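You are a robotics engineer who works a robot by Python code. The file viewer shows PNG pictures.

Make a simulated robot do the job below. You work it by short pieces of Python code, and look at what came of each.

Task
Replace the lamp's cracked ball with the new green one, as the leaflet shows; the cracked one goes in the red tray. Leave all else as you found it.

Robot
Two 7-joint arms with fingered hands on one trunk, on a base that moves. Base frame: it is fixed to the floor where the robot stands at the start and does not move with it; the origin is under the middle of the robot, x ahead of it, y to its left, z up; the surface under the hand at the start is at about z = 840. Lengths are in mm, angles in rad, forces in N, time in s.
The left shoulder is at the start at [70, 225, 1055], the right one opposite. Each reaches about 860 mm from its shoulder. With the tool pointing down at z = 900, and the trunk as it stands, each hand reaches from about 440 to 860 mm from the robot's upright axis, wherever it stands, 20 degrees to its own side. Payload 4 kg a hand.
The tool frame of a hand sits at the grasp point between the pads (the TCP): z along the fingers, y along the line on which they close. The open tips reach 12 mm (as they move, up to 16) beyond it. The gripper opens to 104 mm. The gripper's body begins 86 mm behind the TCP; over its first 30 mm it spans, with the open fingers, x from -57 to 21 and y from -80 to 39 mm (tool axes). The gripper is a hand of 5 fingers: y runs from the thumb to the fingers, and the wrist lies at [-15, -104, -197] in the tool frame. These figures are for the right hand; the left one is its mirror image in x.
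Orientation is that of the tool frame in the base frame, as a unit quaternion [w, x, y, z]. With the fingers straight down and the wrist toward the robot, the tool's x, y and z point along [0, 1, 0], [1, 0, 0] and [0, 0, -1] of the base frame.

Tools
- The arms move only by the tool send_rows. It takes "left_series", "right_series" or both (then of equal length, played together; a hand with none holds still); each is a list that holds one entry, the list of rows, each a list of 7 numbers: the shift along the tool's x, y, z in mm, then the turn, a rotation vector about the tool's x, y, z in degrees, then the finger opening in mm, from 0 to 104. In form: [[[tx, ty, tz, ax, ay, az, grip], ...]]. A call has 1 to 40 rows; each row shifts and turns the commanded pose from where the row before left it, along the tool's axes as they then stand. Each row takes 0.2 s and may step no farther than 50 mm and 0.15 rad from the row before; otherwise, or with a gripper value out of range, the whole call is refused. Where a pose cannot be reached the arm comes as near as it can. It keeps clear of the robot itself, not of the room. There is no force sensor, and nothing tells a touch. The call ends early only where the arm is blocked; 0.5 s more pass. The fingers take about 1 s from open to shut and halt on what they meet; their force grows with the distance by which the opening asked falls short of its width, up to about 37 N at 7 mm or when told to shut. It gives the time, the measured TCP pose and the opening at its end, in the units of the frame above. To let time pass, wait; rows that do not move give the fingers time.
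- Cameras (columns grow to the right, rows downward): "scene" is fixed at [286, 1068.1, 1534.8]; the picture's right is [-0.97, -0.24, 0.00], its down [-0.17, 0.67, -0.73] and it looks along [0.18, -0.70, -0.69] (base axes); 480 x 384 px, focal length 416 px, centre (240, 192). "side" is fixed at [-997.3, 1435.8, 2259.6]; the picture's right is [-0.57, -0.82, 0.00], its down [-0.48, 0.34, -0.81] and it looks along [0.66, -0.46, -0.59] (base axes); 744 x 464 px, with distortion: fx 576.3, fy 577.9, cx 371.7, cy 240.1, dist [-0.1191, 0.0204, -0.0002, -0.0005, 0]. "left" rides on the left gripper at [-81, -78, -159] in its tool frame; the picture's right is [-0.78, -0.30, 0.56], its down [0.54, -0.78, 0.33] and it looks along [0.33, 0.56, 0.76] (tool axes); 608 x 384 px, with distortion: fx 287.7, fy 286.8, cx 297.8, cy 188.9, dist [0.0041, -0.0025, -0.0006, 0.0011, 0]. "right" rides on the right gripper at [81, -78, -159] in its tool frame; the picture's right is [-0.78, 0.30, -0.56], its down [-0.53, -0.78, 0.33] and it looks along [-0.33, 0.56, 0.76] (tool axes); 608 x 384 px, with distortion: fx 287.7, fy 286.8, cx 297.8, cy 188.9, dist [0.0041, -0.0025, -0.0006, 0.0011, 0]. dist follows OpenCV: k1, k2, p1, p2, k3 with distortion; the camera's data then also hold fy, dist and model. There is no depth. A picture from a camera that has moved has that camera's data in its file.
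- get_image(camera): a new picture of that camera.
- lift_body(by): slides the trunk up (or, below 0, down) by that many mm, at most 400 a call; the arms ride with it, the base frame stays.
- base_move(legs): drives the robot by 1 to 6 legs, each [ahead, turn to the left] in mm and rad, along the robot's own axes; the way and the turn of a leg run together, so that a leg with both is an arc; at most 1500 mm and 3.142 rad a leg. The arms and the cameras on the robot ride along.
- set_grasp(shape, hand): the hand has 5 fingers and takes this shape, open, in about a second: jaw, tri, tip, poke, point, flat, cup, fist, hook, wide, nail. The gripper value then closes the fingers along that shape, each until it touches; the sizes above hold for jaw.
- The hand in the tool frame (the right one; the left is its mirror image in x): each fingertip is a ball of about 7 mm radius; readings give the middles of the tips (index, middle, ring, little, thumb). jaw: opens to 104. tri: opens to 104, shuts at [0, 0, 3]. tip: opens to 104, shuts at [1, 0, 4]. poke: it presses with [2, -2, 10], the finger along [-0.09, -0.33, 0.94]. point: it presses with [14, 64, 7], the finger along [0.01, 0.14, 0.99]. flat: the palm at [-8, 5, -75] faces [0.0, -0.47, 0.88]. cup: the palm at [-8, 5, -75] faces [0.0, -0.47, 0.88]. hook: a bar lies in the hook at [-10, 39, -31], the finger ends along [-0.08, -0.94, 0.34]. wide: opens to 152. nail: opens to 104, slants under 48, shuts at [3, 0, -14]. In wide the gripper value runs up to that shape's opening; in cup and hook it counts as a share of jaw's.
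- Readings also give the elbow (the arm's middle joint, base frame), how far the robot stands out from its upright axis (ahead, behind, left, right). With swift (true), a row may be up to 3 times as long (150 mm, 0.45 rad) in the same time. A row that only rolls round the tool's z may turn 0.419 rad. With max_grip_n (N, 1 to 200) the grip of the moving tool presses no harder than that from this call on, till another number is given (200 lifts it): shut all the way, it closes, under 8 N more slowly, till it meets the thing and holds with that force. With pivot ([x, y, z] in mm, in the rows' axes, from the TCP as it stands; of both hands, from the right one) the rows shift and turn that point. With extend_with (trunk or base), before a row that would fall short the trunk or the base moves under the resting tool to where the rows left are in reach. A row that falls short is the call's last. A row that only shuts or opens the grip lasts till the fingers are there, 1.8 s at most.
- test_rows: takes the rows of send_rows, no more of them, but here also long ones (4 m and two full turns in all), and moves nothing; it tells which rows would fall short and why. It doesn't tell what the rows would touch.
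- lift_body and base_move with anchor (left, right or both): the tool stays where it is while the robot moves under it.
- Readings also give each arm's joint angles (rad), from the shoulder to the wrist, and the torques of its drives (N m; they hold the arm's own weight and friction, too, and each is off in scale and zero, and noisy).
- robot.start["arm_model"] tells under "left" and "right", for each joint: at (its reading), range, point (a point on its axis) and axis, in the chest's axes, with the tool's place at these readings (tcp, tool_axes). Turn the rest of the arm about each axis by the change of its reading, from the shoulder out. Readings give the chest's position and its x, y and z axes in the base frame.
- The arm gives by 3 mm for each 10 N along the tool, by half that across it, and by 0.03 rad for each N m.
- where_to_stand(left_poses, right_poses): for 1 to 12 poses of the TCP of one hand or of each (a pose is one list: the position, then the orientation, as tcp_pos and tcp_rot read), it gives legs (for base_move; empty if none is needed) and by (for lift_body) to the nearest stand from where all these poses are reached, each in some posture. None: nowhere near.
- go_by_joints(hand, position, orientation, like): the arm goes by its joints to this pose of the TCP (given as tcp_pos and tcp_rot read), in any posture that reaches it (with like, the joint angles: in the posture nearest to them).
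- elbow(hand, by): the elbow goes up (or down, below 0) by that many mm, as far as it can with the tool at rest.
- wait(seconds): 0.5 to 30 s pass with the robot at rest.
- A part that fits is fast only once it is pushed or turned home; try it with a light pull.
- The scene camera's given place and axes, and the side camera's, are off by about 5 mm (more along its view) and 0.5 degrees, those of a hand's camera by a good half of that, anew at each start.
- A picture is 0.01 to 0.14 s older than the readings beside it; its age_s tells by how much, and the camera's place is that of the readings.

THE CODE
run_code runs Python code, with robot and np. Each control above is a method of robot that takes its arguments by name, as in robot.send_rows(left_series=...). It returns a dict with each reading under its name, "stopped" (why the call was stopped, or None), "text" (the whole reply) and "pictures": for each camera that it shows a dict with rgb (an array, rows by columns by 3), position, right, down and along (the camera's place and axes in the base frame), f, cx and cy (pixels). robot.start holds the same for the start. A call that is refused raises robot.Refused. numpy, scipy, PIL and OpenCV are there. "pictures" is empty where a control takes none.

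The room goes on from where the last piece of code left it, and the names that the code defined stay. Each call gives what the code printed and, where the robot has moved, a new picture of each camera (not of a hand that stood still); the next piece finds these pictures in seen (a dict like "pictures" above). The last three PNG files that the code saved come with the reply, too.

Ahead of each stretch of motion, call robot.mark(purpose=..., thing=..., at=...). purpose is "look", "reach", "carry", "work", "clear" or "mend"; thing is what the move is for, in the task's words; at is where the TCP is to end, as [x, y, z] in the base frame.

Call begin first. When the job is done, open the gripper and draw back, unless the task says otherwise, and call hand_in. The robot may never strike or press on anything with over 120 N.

Request:
begin()

```text
The code runs in /workdir/runs/start0.
time: 0.0
left_tcp_pos: [336.5, 511.8, 1126.7]
left_tcp_rot: [0.0, 0.707, 0.707, 0.0]
left_opening: 104.0
left_shape: jaw
left_fingertips: [[-6.5, 57.9, 3.0], [11.4, 59.0, 4.4], [28.5, 60.3, 0.1], [43.0, 56.5, -19.1], [-0.1, -58.6, 1.6]]
left_joint angles: [-0.164, 1.524, 1.208, 1.772, 1.62, -1.965, 0.169]
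left_joint torques: [4.55, 16.18, 4.11, -0.34, -0.23, 0.65, 0.08]
left_elbow: [79.8, 551.9, 1058.6]
right_tcp_pos: [527.6, 9.0, 1053.3]
right_tcp_rot: [0.0, 0.707, 0.707, 0.0]
right_opening: 103.6
right_shape: jaw
right_fingertips: [[6.4, 58.4, 3.4], [-10.1, 59.0, 4.6], [-27.9, 59.1, 0.1], [-42.7, 57.4, -19.7], [0.2, -58.8, 2.2]]
right_joint angles: [1.763, 0.246, -1.183, 1.672, -2.0, 1.857, -1.866]
right_joint torques: [16.44, -0.12, 6.2, -0.45, -0.77, -0.29, 0.19]
right_elbow: [388.5, -286.7, 1124.6]
trunk travel left (down, up): [-550.0, 390.0]
robot x, y, heading: [3.6, -2.0, 0.0]
stands out: [603.0, 270.0, 611.0, 355.0]
chest position: [-0.6, 0.7, 1055.6]
chest axes: [[1.0, 0.0, -0.0001], [0.0, 1.0, -0.0002], [0.0001, 0.0002, 1.0]]
at 0 s; pictures: scene, right, left, side
```

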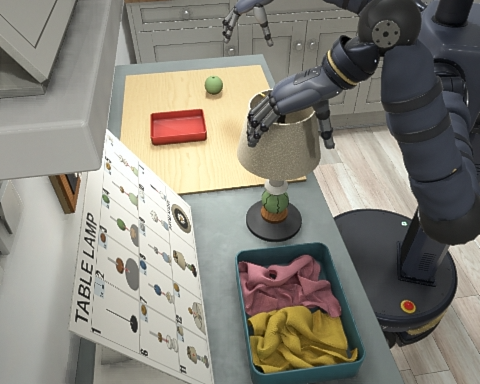

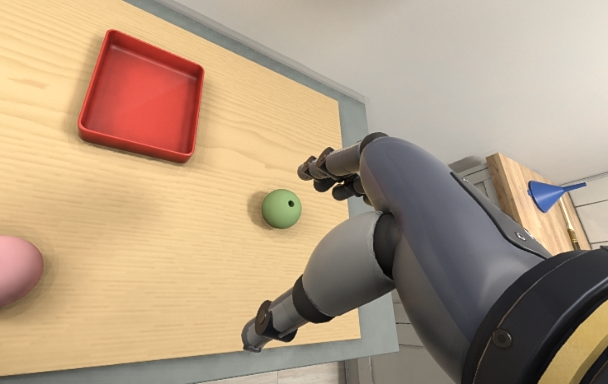

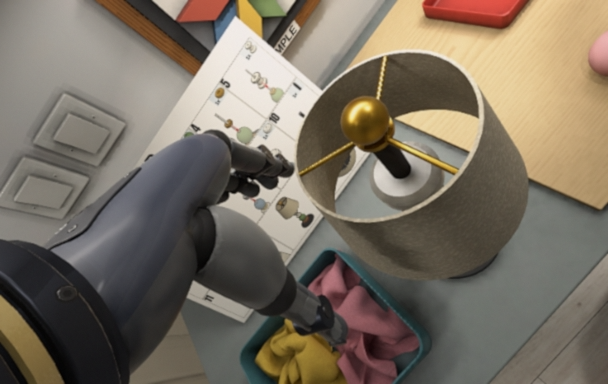

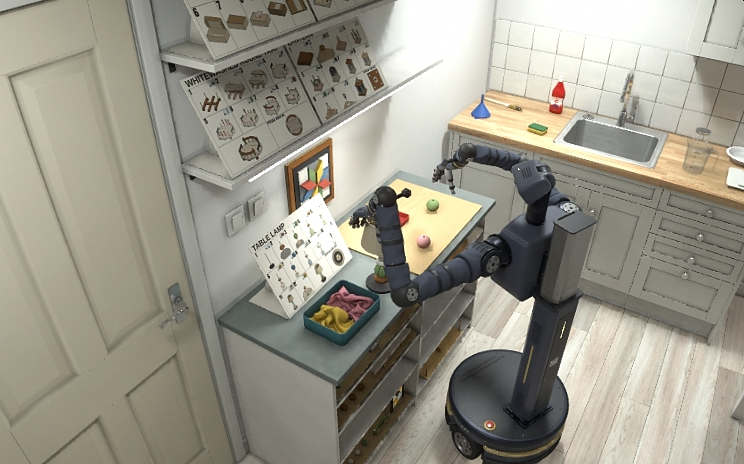

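```python
from PIL import Image
import cv2
print(robot.start.keys())
P=robot.start['pictures']
for k,v in P.items():
    print(k,{a:(b if a!='rgb' else b.shape) for a,b in v.items()})
def crop(pic,box,s,name):
    im=Image.fromarray(pic['rgb'] if isinstance(pic,dict) else pic).crop(box)
    im=im.resize((int(im.width*s),int(im.height*s)),Image.LANCZOS); im.save(name); return im
crop(P['scene'],(60,110,230,384),4,'a.png')
crop(P['scene'],(220,70,350,250),6,'b.png')
crop(P['left'],(130,10,400,330),4,'c.png')
print(robot.start['arm_model'])
```

```text
dict_keys(['stopped', 'text', 'time', 'left_tcp_pos', 'left_tcp_rot', 'left_opening', 'left_shape', 'left_fingertips', 'left_joint angles', 'left_joint torques', 'left_elbow', 'right_tcp_pos', 'right_tcp_rot', 'right_opening', 'right_shape', 'right_fingertips', 'right_joint angles', 'right_joint torques', 'right_elbow', 'trunk travel left (down, up)', 'robot x, y, heading', 'stands out', 'chest position', 'chest axes', 'pictures', 'arm_model'])
scene {'position': array([ 286. , 1068.1, 1534.8]), 'right': array([-0.9695, -0.245 ,  0.    ]), 'down': array([-0.1684,  0.6666, -0.7262]), 'along': array([ 0.1779, -0.704 , -0.6875]), 'f': 415.5, 'cx': 240.0, 'cy': 192.0, 'age_s': 0.108, 'rgb': (384, 480, 3)}
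right {'position': array([ 450.2,   90.3, 1211.3]), 'right': array([ 0.2985, -0.7746,  0.5576]), 'down': array([-0.7757, -0.5373, -0.3311]), 'along': array([ 0.5561, -0.3336, -0.7612]), 'f': 287.7, 'cx': 297.8, 'cy': 188.9, 'fy': 286.8, 'dist': array([ 0.0041, -0.0025, -0.0006,  0.0011,  0.    ]), 'model': 'radial', 'age_s': 0.024, 'rgb': (384, 608, 3)}
left {'position': array([ 258.5,  430.4, 1284. ]), 'right': array([-0.2947, -0.7772, -0.5559]), 'down': array([-0.7769,  0.5336, -0.3343]), 'along': array([ 0.5564,  0.3333, -0.7611]), 'f': 287.7, 'cx': 297.8, 'cy': 188.9, 'fy': 286.8, 'dist': array([ 0.0041, -0.0025, -0.0006,  0.0011,  0.    ]), 'model': 'radial', 'age_s': 0.032, 'rgb': (384, 608, 3)}
side {'position': array([-997.3, 1435.8, 2259.6]), 'right': array([-0.5713, -0.8207,  0.    ]), 'down': array([-0.4812,  0.335 , -0.8101]), 'along': array([ 0.6649, -0.4628, -0.5863]), 'f': 576.3, 'cx': 371.7, 'cy': 240.1, 'fy': 577.9, 'dist': array([-0.1191,  0.0204, -0.0002, -0.0005,  0.    ]), 'model': 'radial', 'age_s': 0.104, 'rgb': (464, 744, 3)}
{'left': {'at': [-0.16476, 1.5235, 1.20707, 1.77133, 1.61967, -1.96507, 0.16895], 'range': [[-1.15192, 2.96706], [-0.40143, 2.56563], [-2.56563, 2.56563], [0.03491, 2.51327], [-2.86234, 2.86234], [-2.00713, 2.00713], [-3.00197, 3.00197]], 'point': [[69.8, 154.8, 0.1], [69.8, 224.8, 0.1], [69.1, 323.7, -4.5], [77.4, 555.3, 2.1], [128.4, 559.6, 89.4], [232.8, 526.7, 269.5], [265.9, 526.7, 225.6]], 'axis': [[0.0, -1.0, -0.0002], [0.9865, 0.0, -0.1639], [0.0077, -0.9989, 0.0464], [0.8637, -0.0167, -0.5037], [-0.4953, 0.1559, -0.8546], [-0.1349, -0.9856, -0.1016], [-0.602, 0.0001, 0.7985]], 'slides': [False, False, False, False, False, False, False], 'tcp': [337.3, 511.7, 72.3], 'tool_axes': [[0.0007, 1.0, 0.0004], [1.0, -0.0007,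 0.0002], [0.0002, 0.0004, -1.0]]}, 'right': {'at': [1.76191, 0.24592, -1.18316, 1.67237, -1.9998, 1.85738, -1.86488], 'range': [[-1.15192, 2.96706], [-0.40143, 2.56563], [-2.56563, 2.56563], [0.03491, 2.51327], [-2.86234, 2.86234], [-2.00713, 2.00713], [-3.00197, 3.00197]], 'point': [[69.8, -155.2, 0.0], [69.8, -225.2, 0.0], [164.1, -249.3, 18.3], [387.1, -287.6, 69.1], [411.5, -199.6, 112.7], [422.4, -6.1, 195.6], [455.5, -6.0, 151.7]], 'axis': [[0.0, -1.0, -0.0002], [0.1901, 0.0002, -0.9818], [0.9522, -0.2434, 0.1844], [-0.2663, -0.3669, 0.8913], [0.0519, 0.9179, 0.3933], [-0.7645, 0.29, -0.5758], [0.6017, 0.0002, -0.7987]], 'slides': [False, False, False, False, False, False, False], 'tcp': [526.8, 9.0, -1.7], 'tool_axes': [[-0.0001, 1.0, 0.0002], [1.0, 0.0001, -0.0002], [-0.0002, 0.0002, -1.0]]}}
at 0 s; pictures: a.png, b.png, c.png
```

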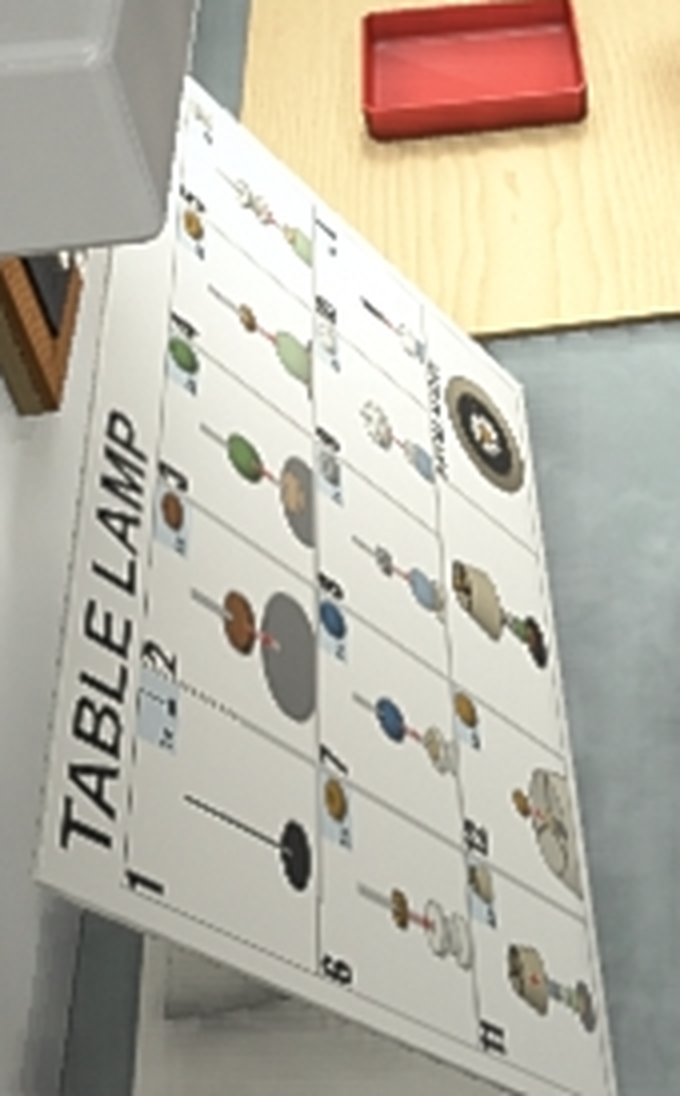

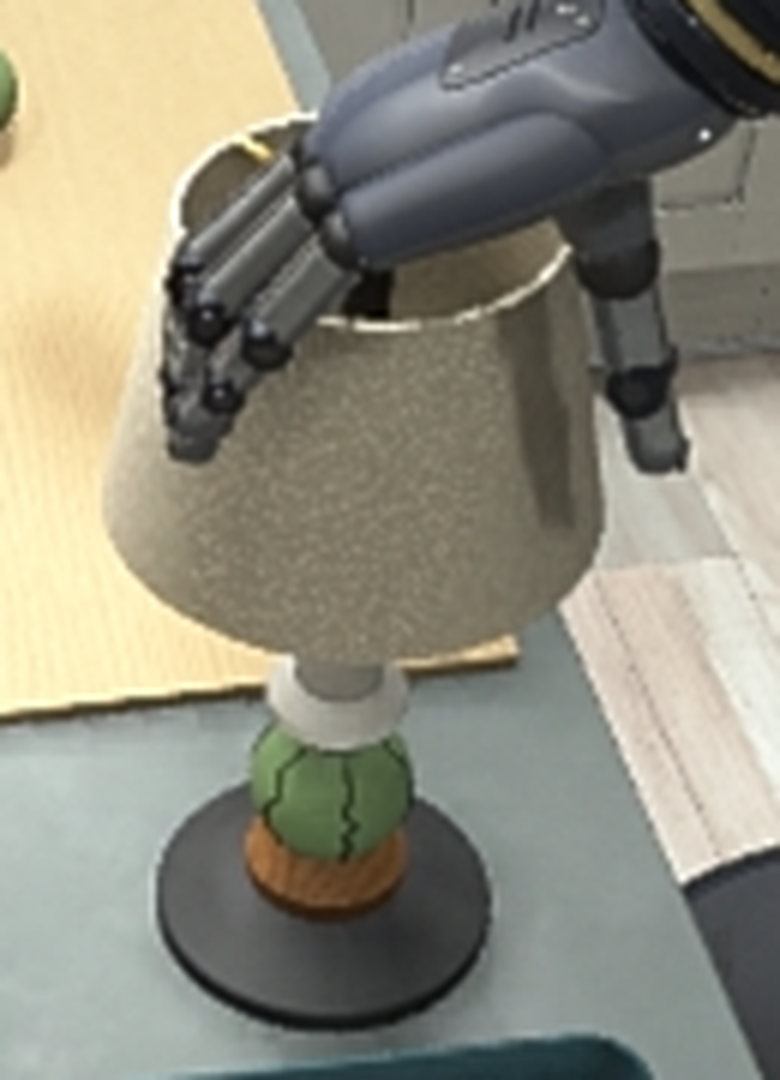

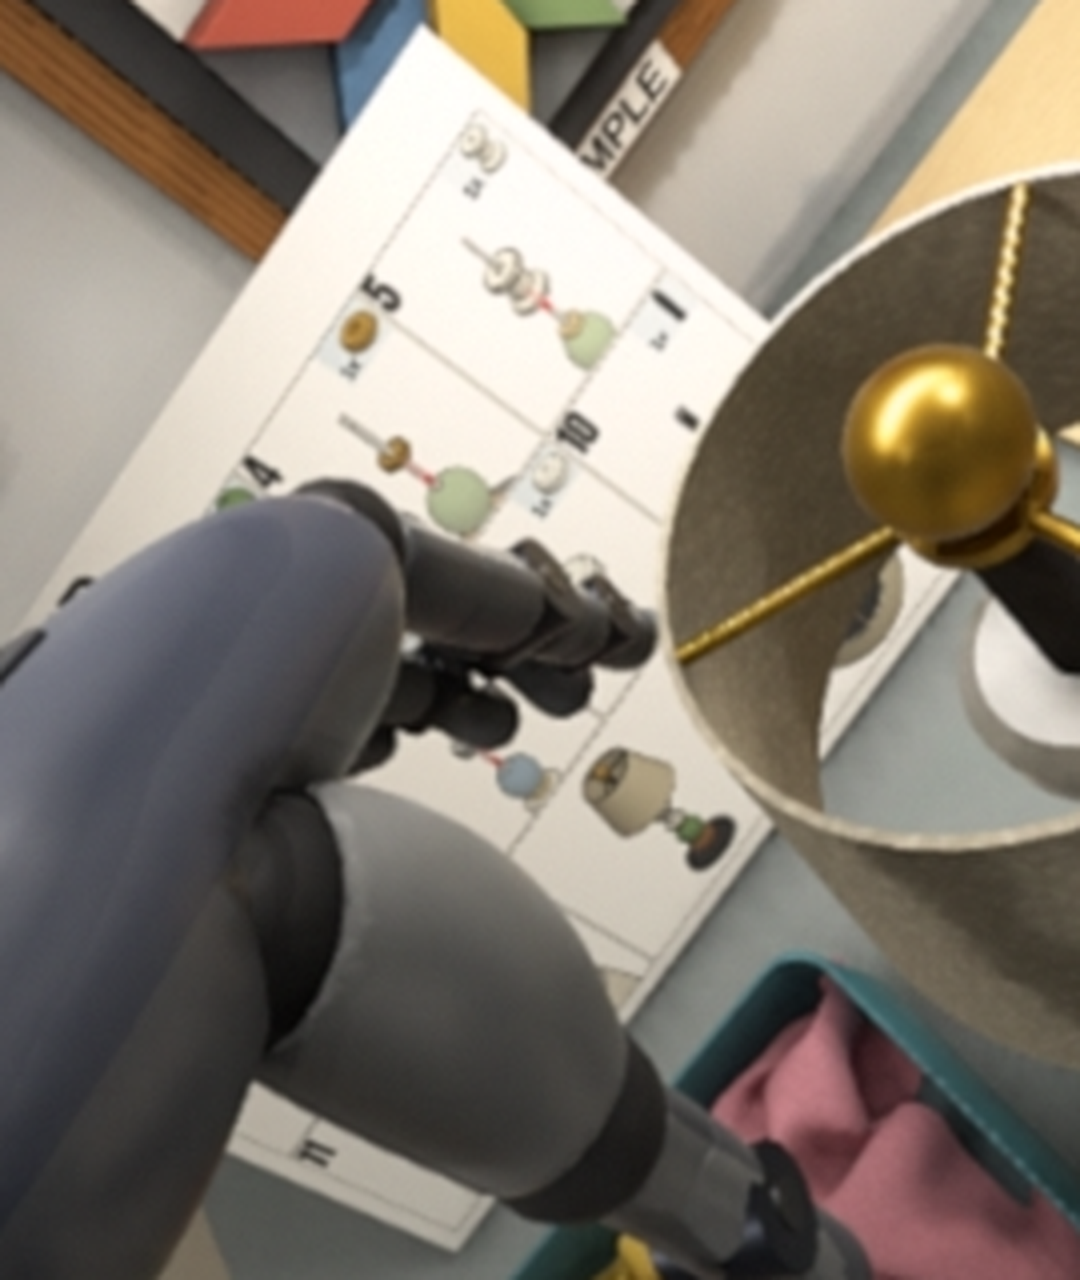

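```python
def avg(cam,n=6):
    ims=[];p=None
    for i in range(n):
        r=robot.get_image(camera=cam); p=r['pictures'][cam]; ims.append(p['rgb'].astype(float))
    p=dict(p); p['rgb']=np.clip(np.mean(ims,0),0,255).astype(np.uint8); return p
S0=avg('scene'); D0=avg('side'); L0=avg('left'); R0=avg('right')
src=np.float32([[69,330],[107,128],[191,207],[215,392]])
W,H=1400,1000
M=cv2.getPerspectiveTransform(src,np.float32([[0,0],[W,0],[W,H],[0,H]]))
Image.fromarray(cv2.warpPerspective(S0['rgb'],M,(W,H),flags=cv2.INTER_CUBIC)).save('a.png')
crop(D0,(240,160,500,360),5,'b.png')
crop(L0,(280,30,560,300),4,'c.png')
```

```text
at 0 s; pictures: a.png, b.png, c.png
```

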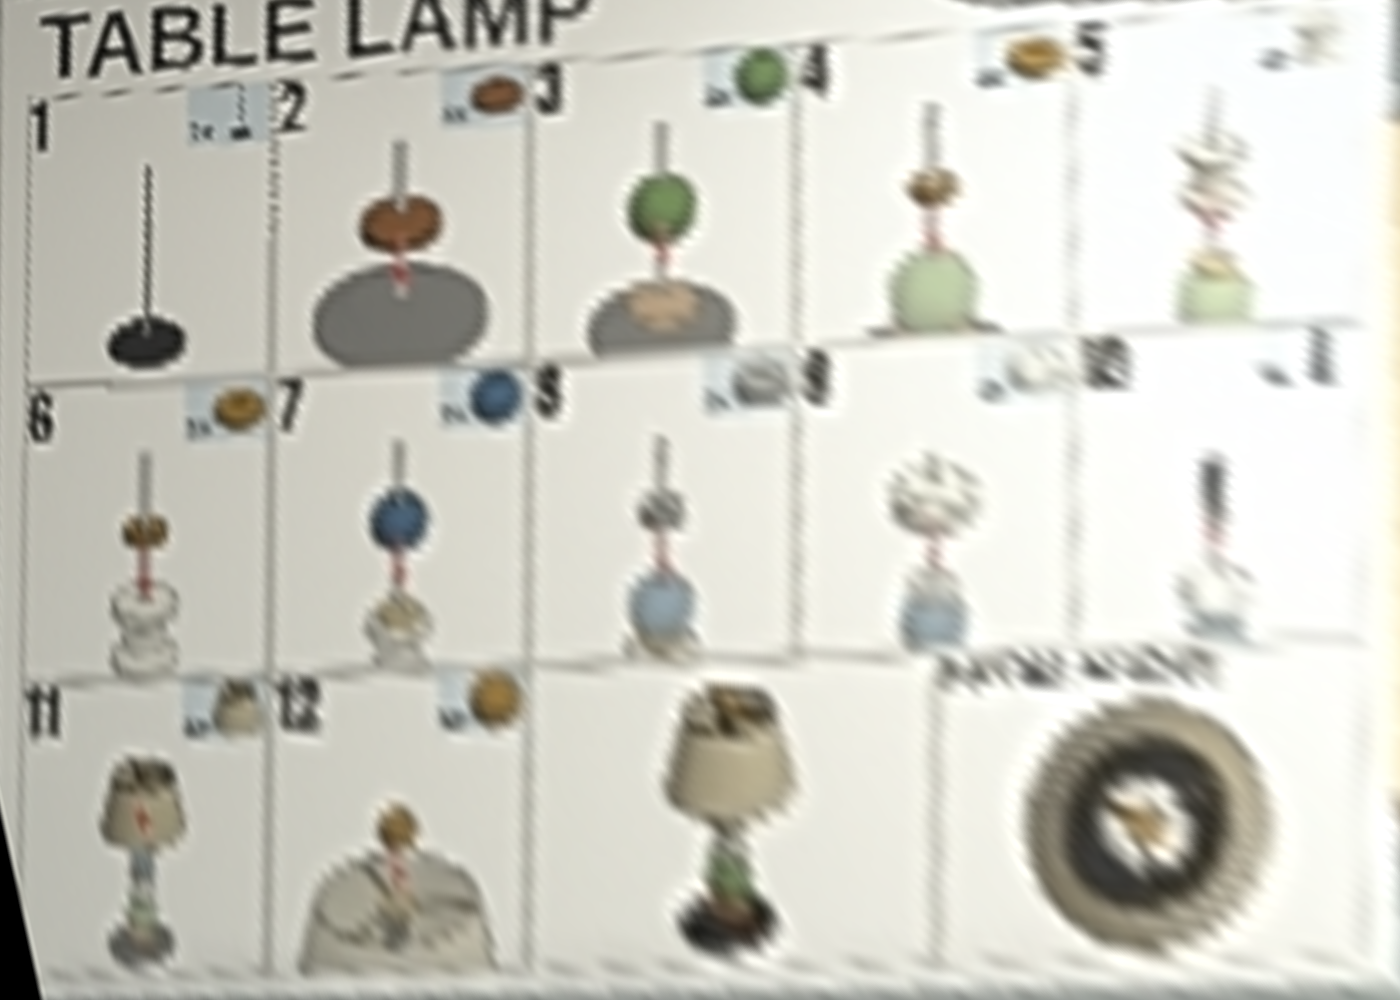

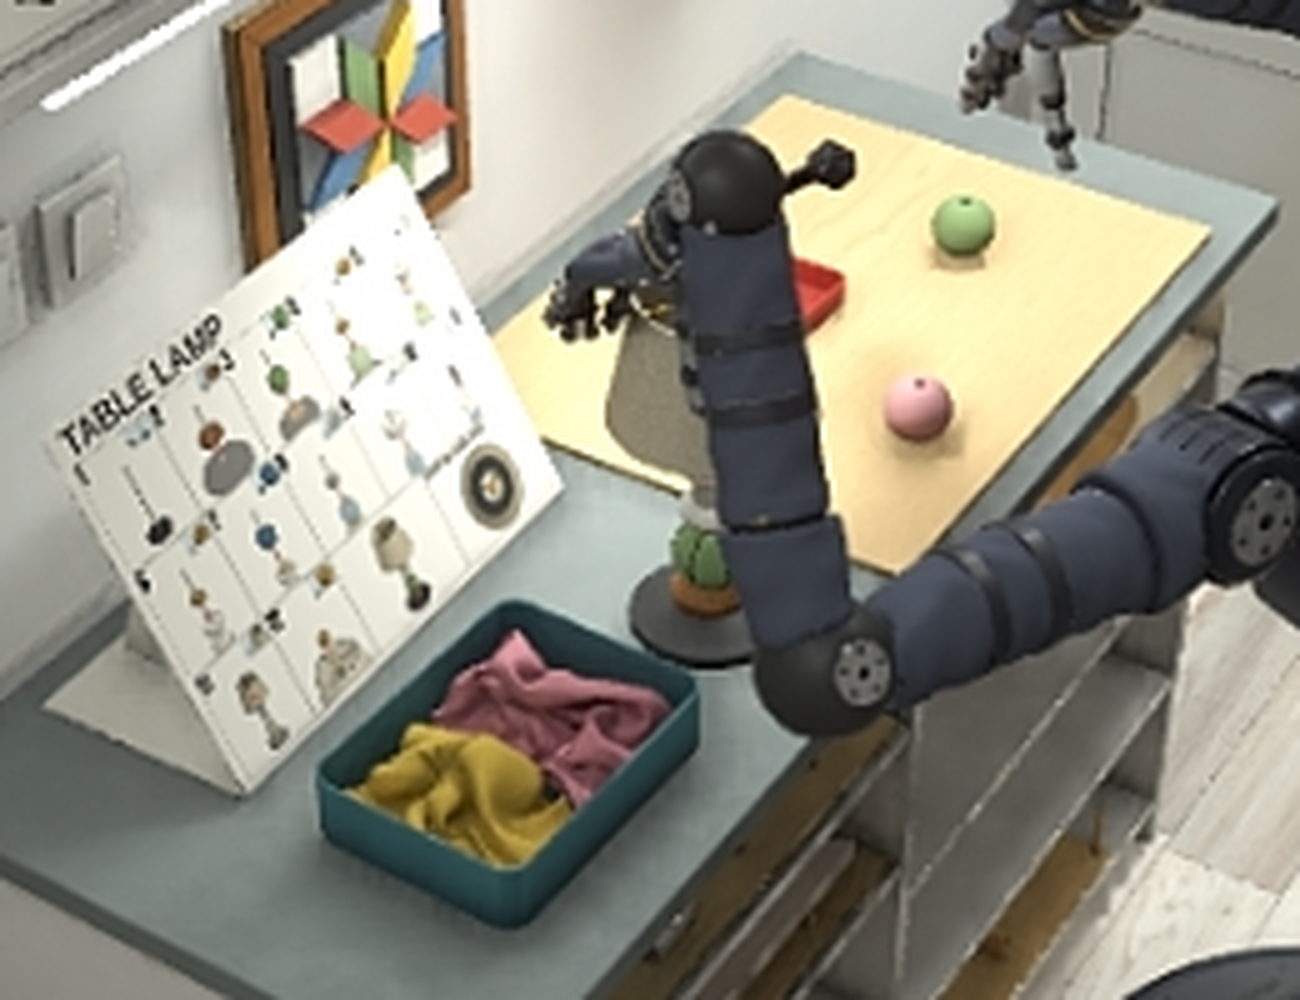

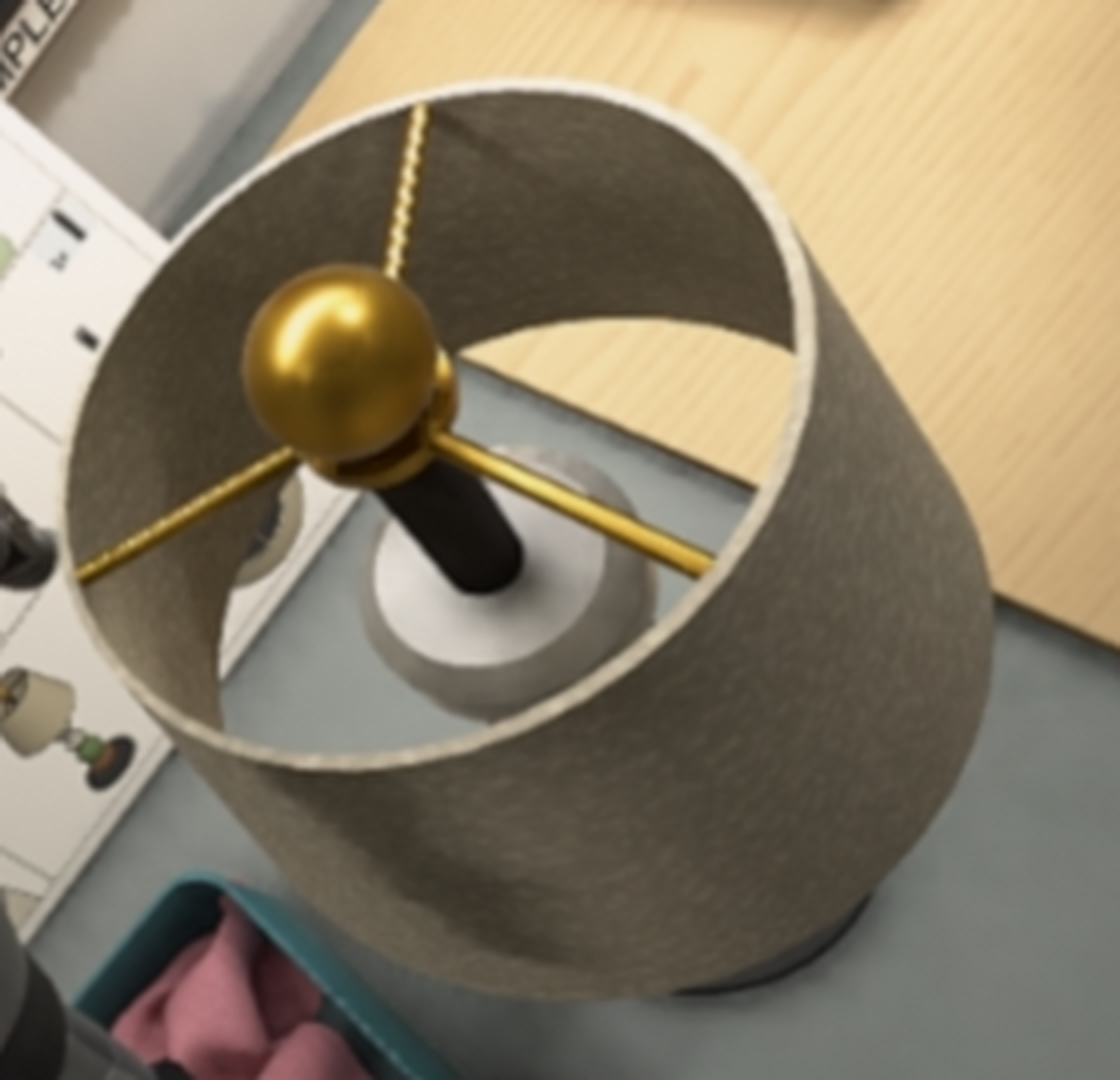

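```python
from scipy.spatial.transform import Rotation as Rot
from scipy.optimize import least_squares
np.set_printoptions(precision=2,suppress=True,linewidth=160)
def Kd(p):
    K=np.array([[p['f'],0,p['cx']],[0,p.get('fy',p['f']),p['cy']],[0,0,1.]]); d=np.array(p.get('dist',np.zeros(5)),float); return K,d
def Rc(p): return np.array([p['right'],p['down'],p['along']],float)
def ray(p,uv):
    K,d=Kd(p); n=cv2.undistortPoints(np.array(uv,float).reshape(-1,1,2),K,d).reshape(-1,2)
    v=np.c_[n,np.ones(len(n))]@Rc(p); v/=np.linalg.norm(v,axis=1)[:,None]
    return v[0] if np.ndim(uv)==1 else v
def proj(p,X):
    K,d=Kd(p); X=np.array(X,float); c=(X.reshape(-1,3)-p['position'])@Rc(p).T
    uv=cv2.projectPoints(c,np.zeros(3),np.zeros(3),K,d)[0].reshape(-1,2)
    return uv[0] if X.ndim==1 else uv
def onz(p,uv,z):
    v=ray(p,uv); o=np.array(p['position'])
    if v.ndim==1: return o+v*(z-o[2])/v[2]
    return o+v*((z-o[2])/v[:,2])[:,None]
def tri(*obs):
    A=np.zeros((3,3));b=np.zeros(3)
    for p,uv in obs:
        v=ray(p,uv);Q=np.eye(3)-np.outer(v,v);A+=Q;b+=Q@p['position']
    X=np.linalg.solve(A,b); return X,[proj(p,X)-np.array(uv) for p,uv in obs]
def grid(pic,box,s,name,pts=None,lines=None,step=10):
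    im=Image.fromarray(pic['rgb']).crop(box); im=im.resize((int(im.width*s),int(im.height*s)),Image.BICUBIC)
    a=np.array(im)
    f=lambda u,v:(int(round((u+0.5-box[0])*s)),int(round((v+0.5-box[1])*s)))
    for u in range((box[0]//step+1)*step,box[2],step):
        x=f(u,0)[0]; cv2.line(a,(x,0),(x,8),(255,0,0),1); cv2.putText(a,str(u),(x-12,20),0,0.4,(255,0,0),1)
    for v in range((box[1]//step+1)*step,box[3],step):
        y=f(0,v)[1]; cv2.line(a,(0,y),(8,y),(255,0,0),1); cv2.putText(a,str(v),(10,y+4),0,0.4,(255,0,0),1)
    if pts is not None:
        for q in pts: cv2.drawMarker(a,f(*q),(255,0,255),cv2.MARKER_CROSS,10,1)
    if lines is not None:
        for ln in lines:
            cv2.polylines(a,[np.array([f(*q) for q in ln],np.int32)],False,(0,255,255),1)
    if name: Image.fromarray(a).save(name)
    return a
print('green',tri((S0,(213.5,85)),(D0,(432.5,205.3)),(R0,(281.5,209))))
print('pink',tri((D0,(423.3,241.5)),(R0,(8,270))))
print('cracked',tri((S0,(275,199.5)),(D0,(380.5,271))))
print('base',onz(S0,(273.5,219),850))
print('finial',[ (z,onz(L0,(365,120.5),z)) for z in (1120,1140,1160,1180)])
for nm,p,uv in [('board c1',S0,(306,178.5)),('board c1',D0,(419,274)),('board c2',D0,(482,206.5)),('board c2',S0,(261,65)),('board c3',S0,(125,75)),('board c3',D0,(397,179)),('board c4',D0,(325,241))]:
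    print(nm,onz(p,uv,840))
print(tri((S0,(306,178.5)),(D0,(419,274))),tri((S0,(261,65)),(D0,(482,206.5)),(R0,(360,338))),tri((S0,(125,75)),(D0,(397,179)),(R0,(338,99))))
grid(S0,(110,50,340,250),5,'a.png')
grid(R0,(0,0,400,384),3,'b.png',step=20)
```

```text
green (array([649.25, -44.54, 875.87]), [array([1.09, 3.41]), array([ 0.07, -2.44]), array([0.09, 0.21])])
pink (array([458.59, 163.15, 861.56]), [array([-0.08, -0.03]), array([0.01, 0.22])])
cracked (array([366.69, 441.44, 906.  ]), [array([0.24, 4.35]), array([ 1.02, -2.27])])
base [368.76 433.87 850.  ]
finial [(1120, array([ 394.51,  435.46, 1120.  ])), (1140, array([ 377.93,  434.84, 1140.  ])), (1160, array([ 361.34,  434.22, 1160.  ])), (1180, array([ 344.75,  433.61, 1180.  ]))]
board c1 [316.74 267.94 840.  ]
board c1 [323.3  292.36 840.  ]
board c2 [ 538.57 -250.55  840.  ]
board c2 [ 555.2  -305.18  840.  ]
board c3 [ 996.11 -117.06  840.  ]
board c3 [961.79 -79.8  840.  ]
board c4 [719.26 479.69 840.  ]
(array([314.08, 297.47, 856.81]), [array([0.23, 2.81]), array([ 0.64, -1.67])]) (array([ 543.54, -254.65,  851.87]), [array([0.37, 3.73]), array([ 0.15, -2.96]), array([-0.24,  1.97])]) (array([969.26, -80.38, 850.87]), [array([1.93, 3.07]), array([-0.78, -2.6 ]), array([-0.13,  1.15])])
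at 0 s; pictures: a.png, b.png
```

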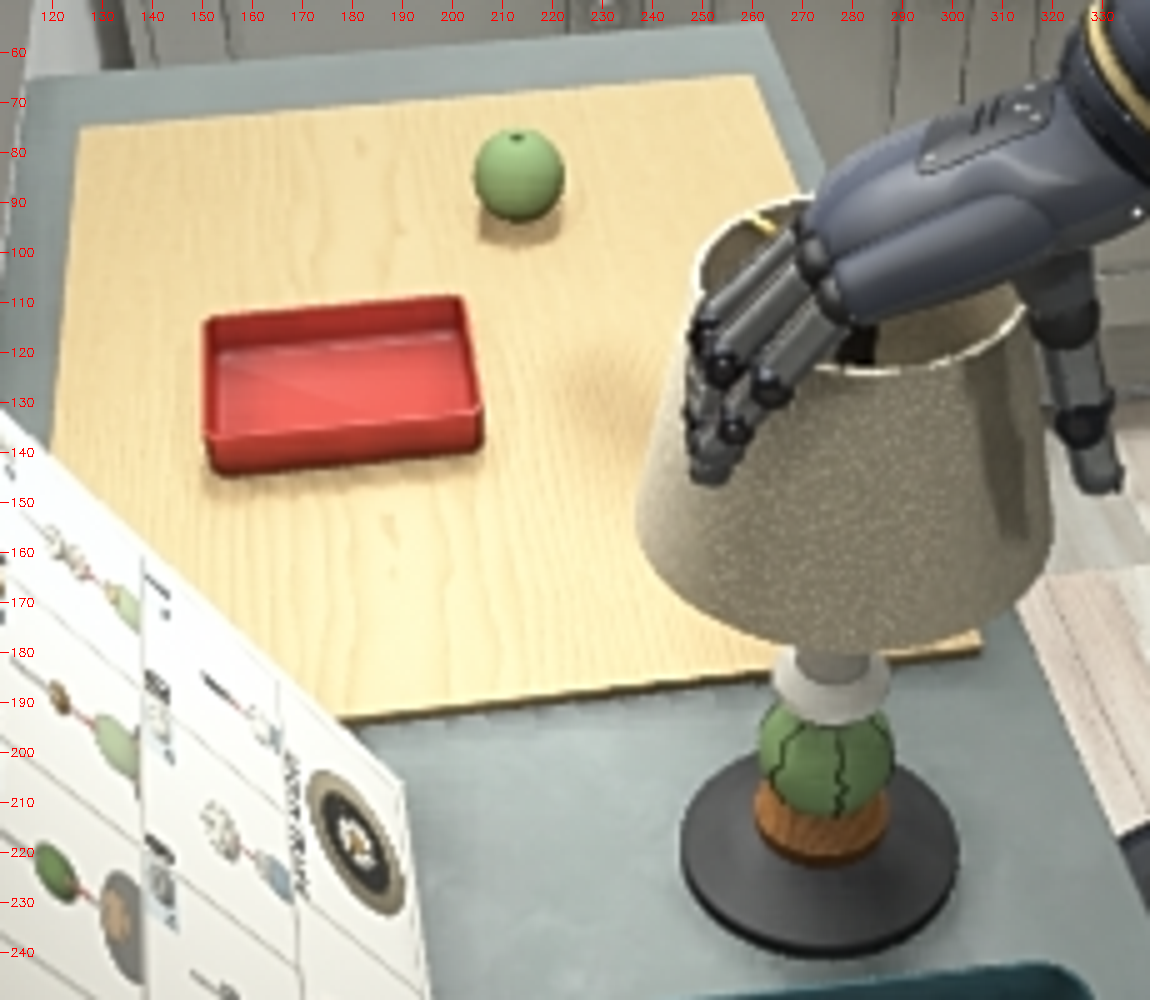

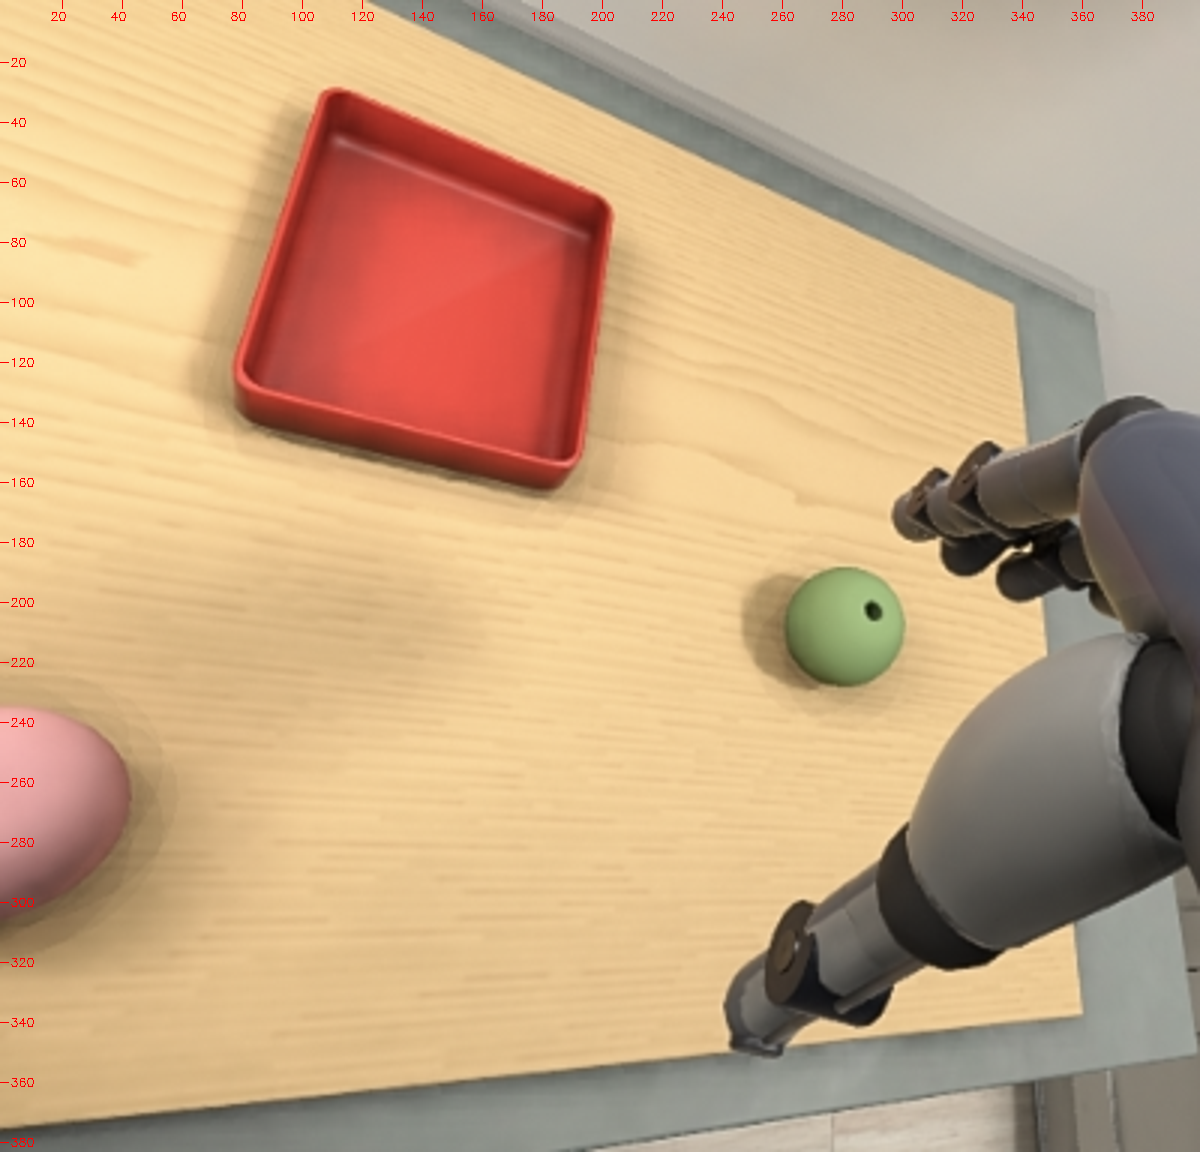

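```python
import datetime
def circ(c,r,n=90):
    a=np.linspace(0,2*np.pi,n); return np.c_[c[0]+r*np.cos(a),c[1]+r*np.sin(a),np.full(n,c[2])]
def c2p(pts,box,s): return np.array(pts,float)/s+np.array(box[:2])-0.5
top=c2p([(420,92),(540,83),(650,103),(740,168),(795,255),(808,360),(780,480),(712,575),(600,668),(480,735),(340,763),(220,742),(130,678),(75,580),(65,470),(100,345),(170,248),(280,155)],(280,30),4)
for z in (1130,1140,1150,1160):
    Q=onz(L0,top,z); f=least_squares(lambda x:np.hypot(Q[:,0]-x[0],Q[:,1]-x[1])-x[2],[370,430,50]); print(z,f.x,np.abs(f.fun).max())
topS=c2p([(805,198),(740,215),(700,255),(696,280),(830,368),(900,372),(970,360),(1020,322)],(110,50),5)
for z in (1130,1140,1150,1160):
    Q=onz(S0,topS,z); f=least_squares(lambda x:np.hypot(Q[:,0]-x[0],Q[:,1]-x[1])-x[2],[370,430,50]); print('S',z,f.x,np.abs(f.fun).max())
baseS=c2p([(681,850),(700,795),(750,760),(900,762),(945,803),(959,850),(940,903),(880,938),(830,945),(760,932),(705,900)],(110,50),5)
for z in (840,850,860):
    Q=onz(S0,baseS,z); f=least_squares(lambda x:np.hypot(Q[:,0]-x[0],Q[:,1]-x[1])-x[2],[370,430,50]); print('base',z,f.x,np.abs(f.fun).max())
st=robot.start
def pose(r,h):
    q=r[h+'_tcp_rot']; return np.array(r[h+'_tcp_pos'],float),Rot.from_quat([q[1],q[2],q[3],q[0]]).as_matrix()
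tips=[]
for h in('left','right'):
    p,R=pose(st,h); tips+=list(p+np.array(st[h+'_fingertips'])@R.T)
tips=np.array(tips)
grid(S0,(200,0,350,170),6,'a.png',pts=proj(S0,tips))
grid(R0,(220,130,400,370),5,'b.png',pts=proj(R0,tips[5:]))
grid(L0,(200,130,380,370),5,'c.png',pts=proj(L0,tips[:5]))
print(st['right_tcp_rot'],st['right_tcp_pos'])
```

```text
1130 [377.2  434.93  59.47] 0.8347116806770387
1140 [369.49 434.64  55.61] 0.7805094238117718
1150 [361.78 434.34  51.75] 0.7263074429036891
1160 [354.08 434.05  47.89] 0.6721053986388199
S 1130 [372.67 411.66  61.07] 1.3482742433434538
S 1140 [370.53 427.87  59.56] 1.314967067813619
S 1150 [368.39 444.09  58.05] 1.2816598860306527
S 1160 [366.25 460.31  56.54] 1.2483527268426258
base 840 [370.16 420.1   62.98] 2.377981301226818
base 850 [368.95 429.43  62.07] 2.3437551492111055
base 860 [367.74 438.76  61.17] 2.309531023312452
[0.0, 0.707, 0.707, 0.0] [527.6, 9.0, 1053.3]
at 0 s; pictures: a.png, b.png, c.png
```

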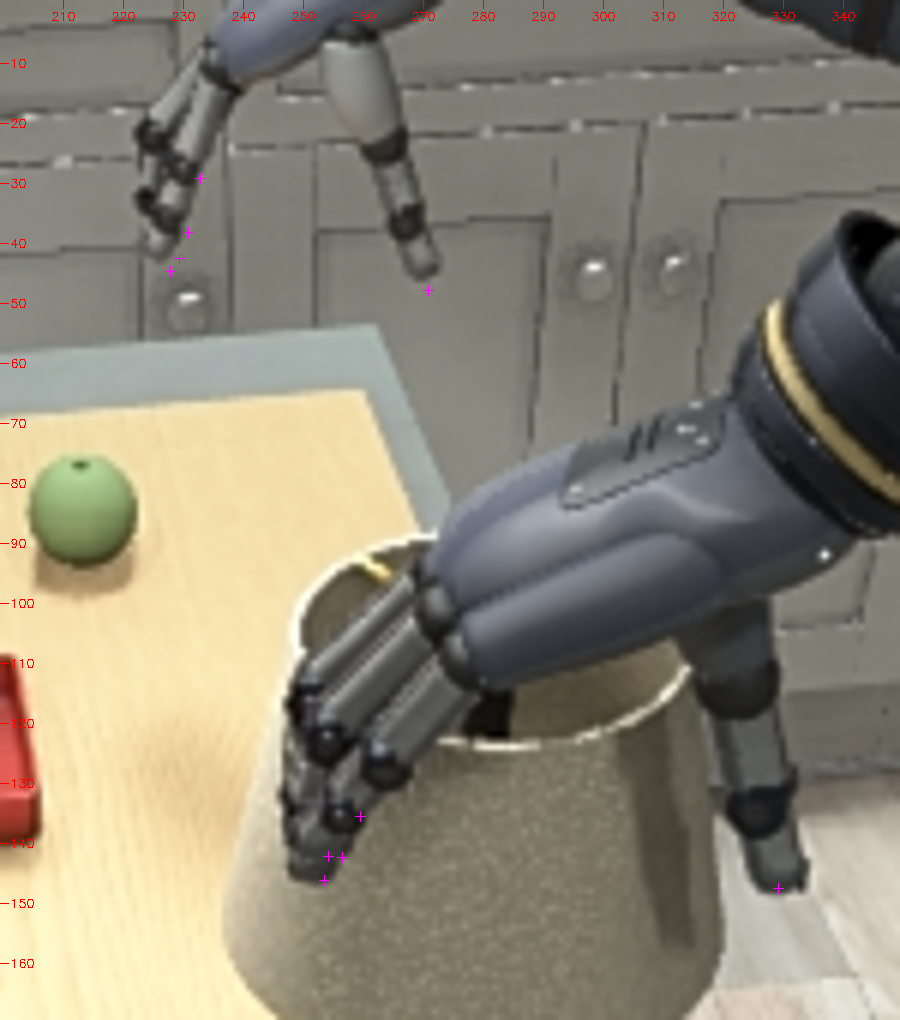

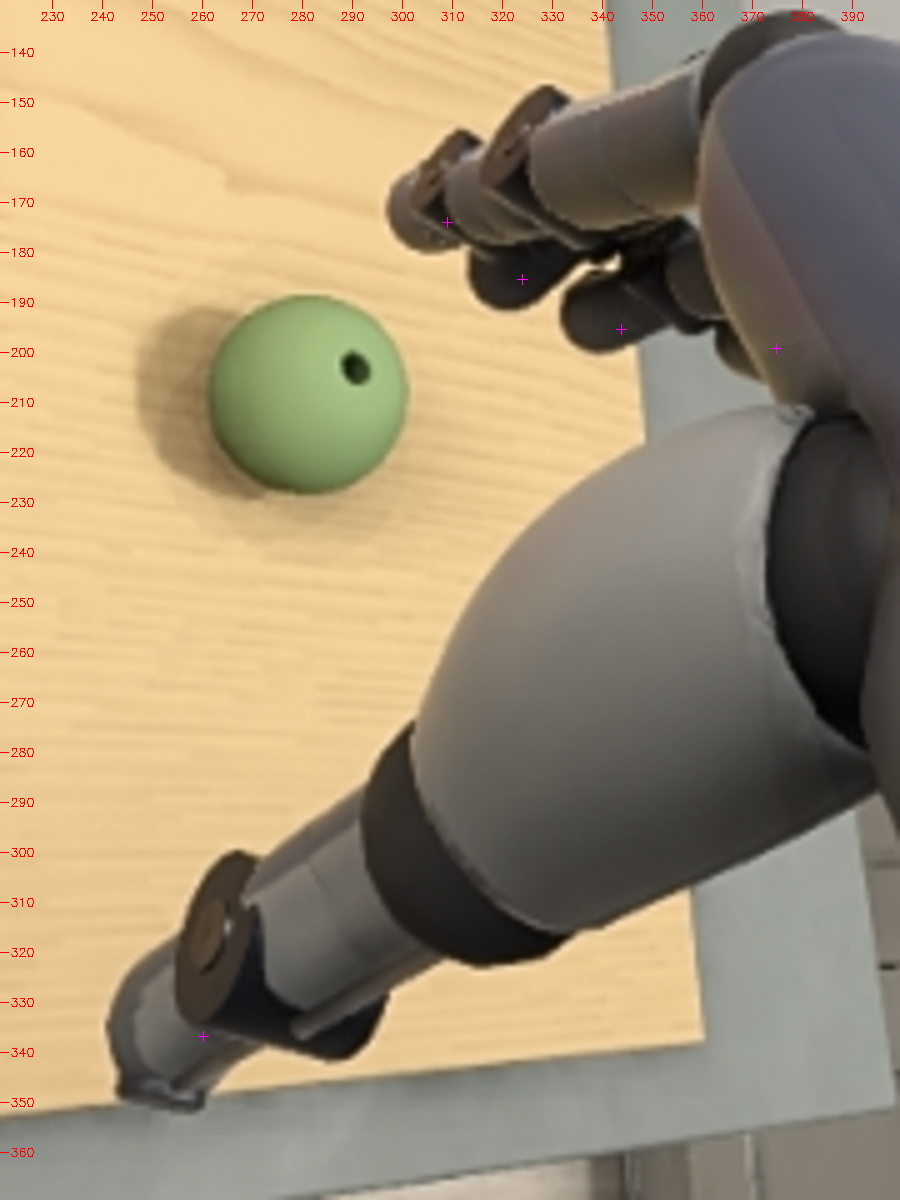

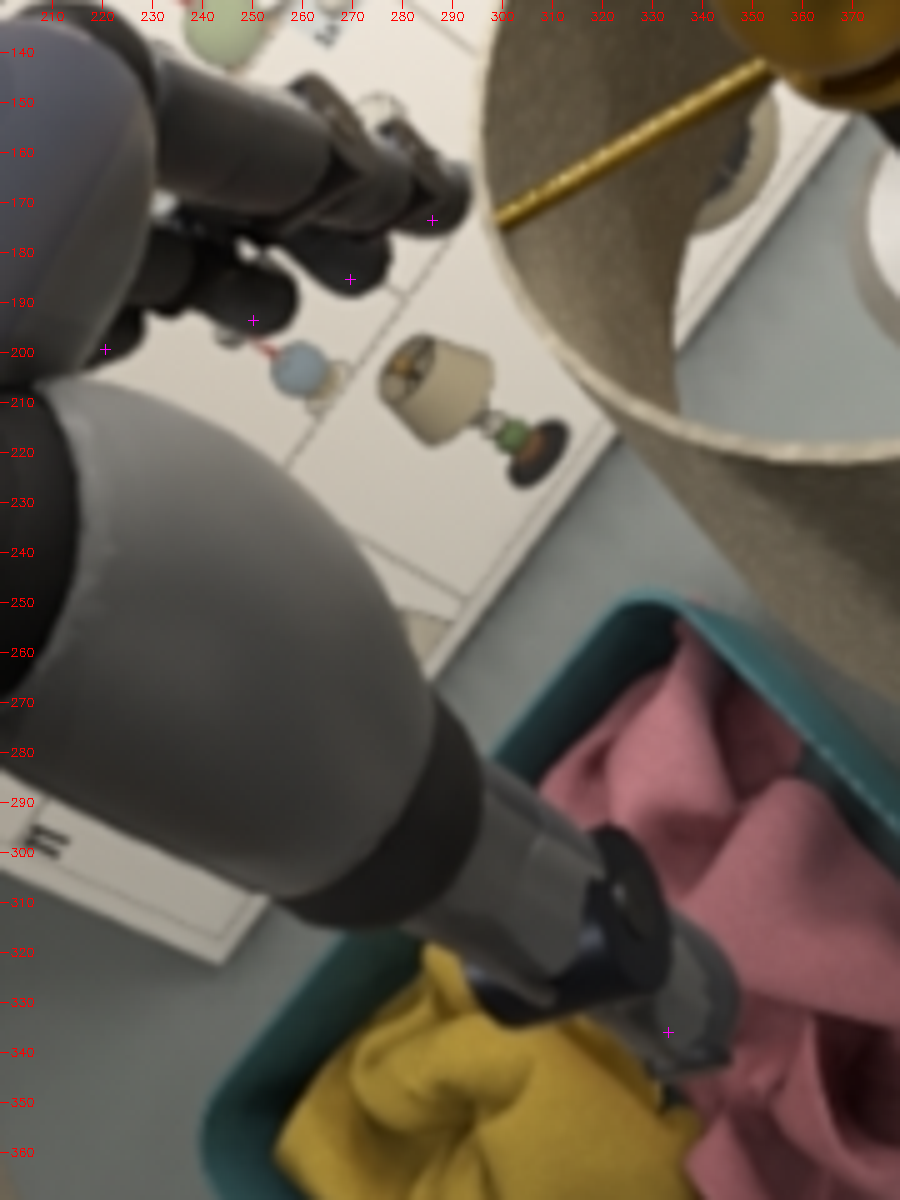

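```python
def adj(p,x):
    q=dict(p); R=Rc(p); R2=Rot.from_rotvec(x[3:6]).as_matrix()@R
    q['position']=np.array(p['position'])+R.T@x[:3]; q['right'],q['down'],q['along']=R2; return q
def lamp_overlay(p,c,rings):
    return [proj(p,circ([c[0],c[1],z],r)) for z,r in rings]
grid(D0,(310,160,510,300),6,'a.png',pts=proj(D0,tips))
grid(L0,(380,0,608,230),5,'b.png')
grid(S0,(170,190,380,384),5,'c.png')
```

```text
at 0 s; pictures: a.png, b.png, c.png
```

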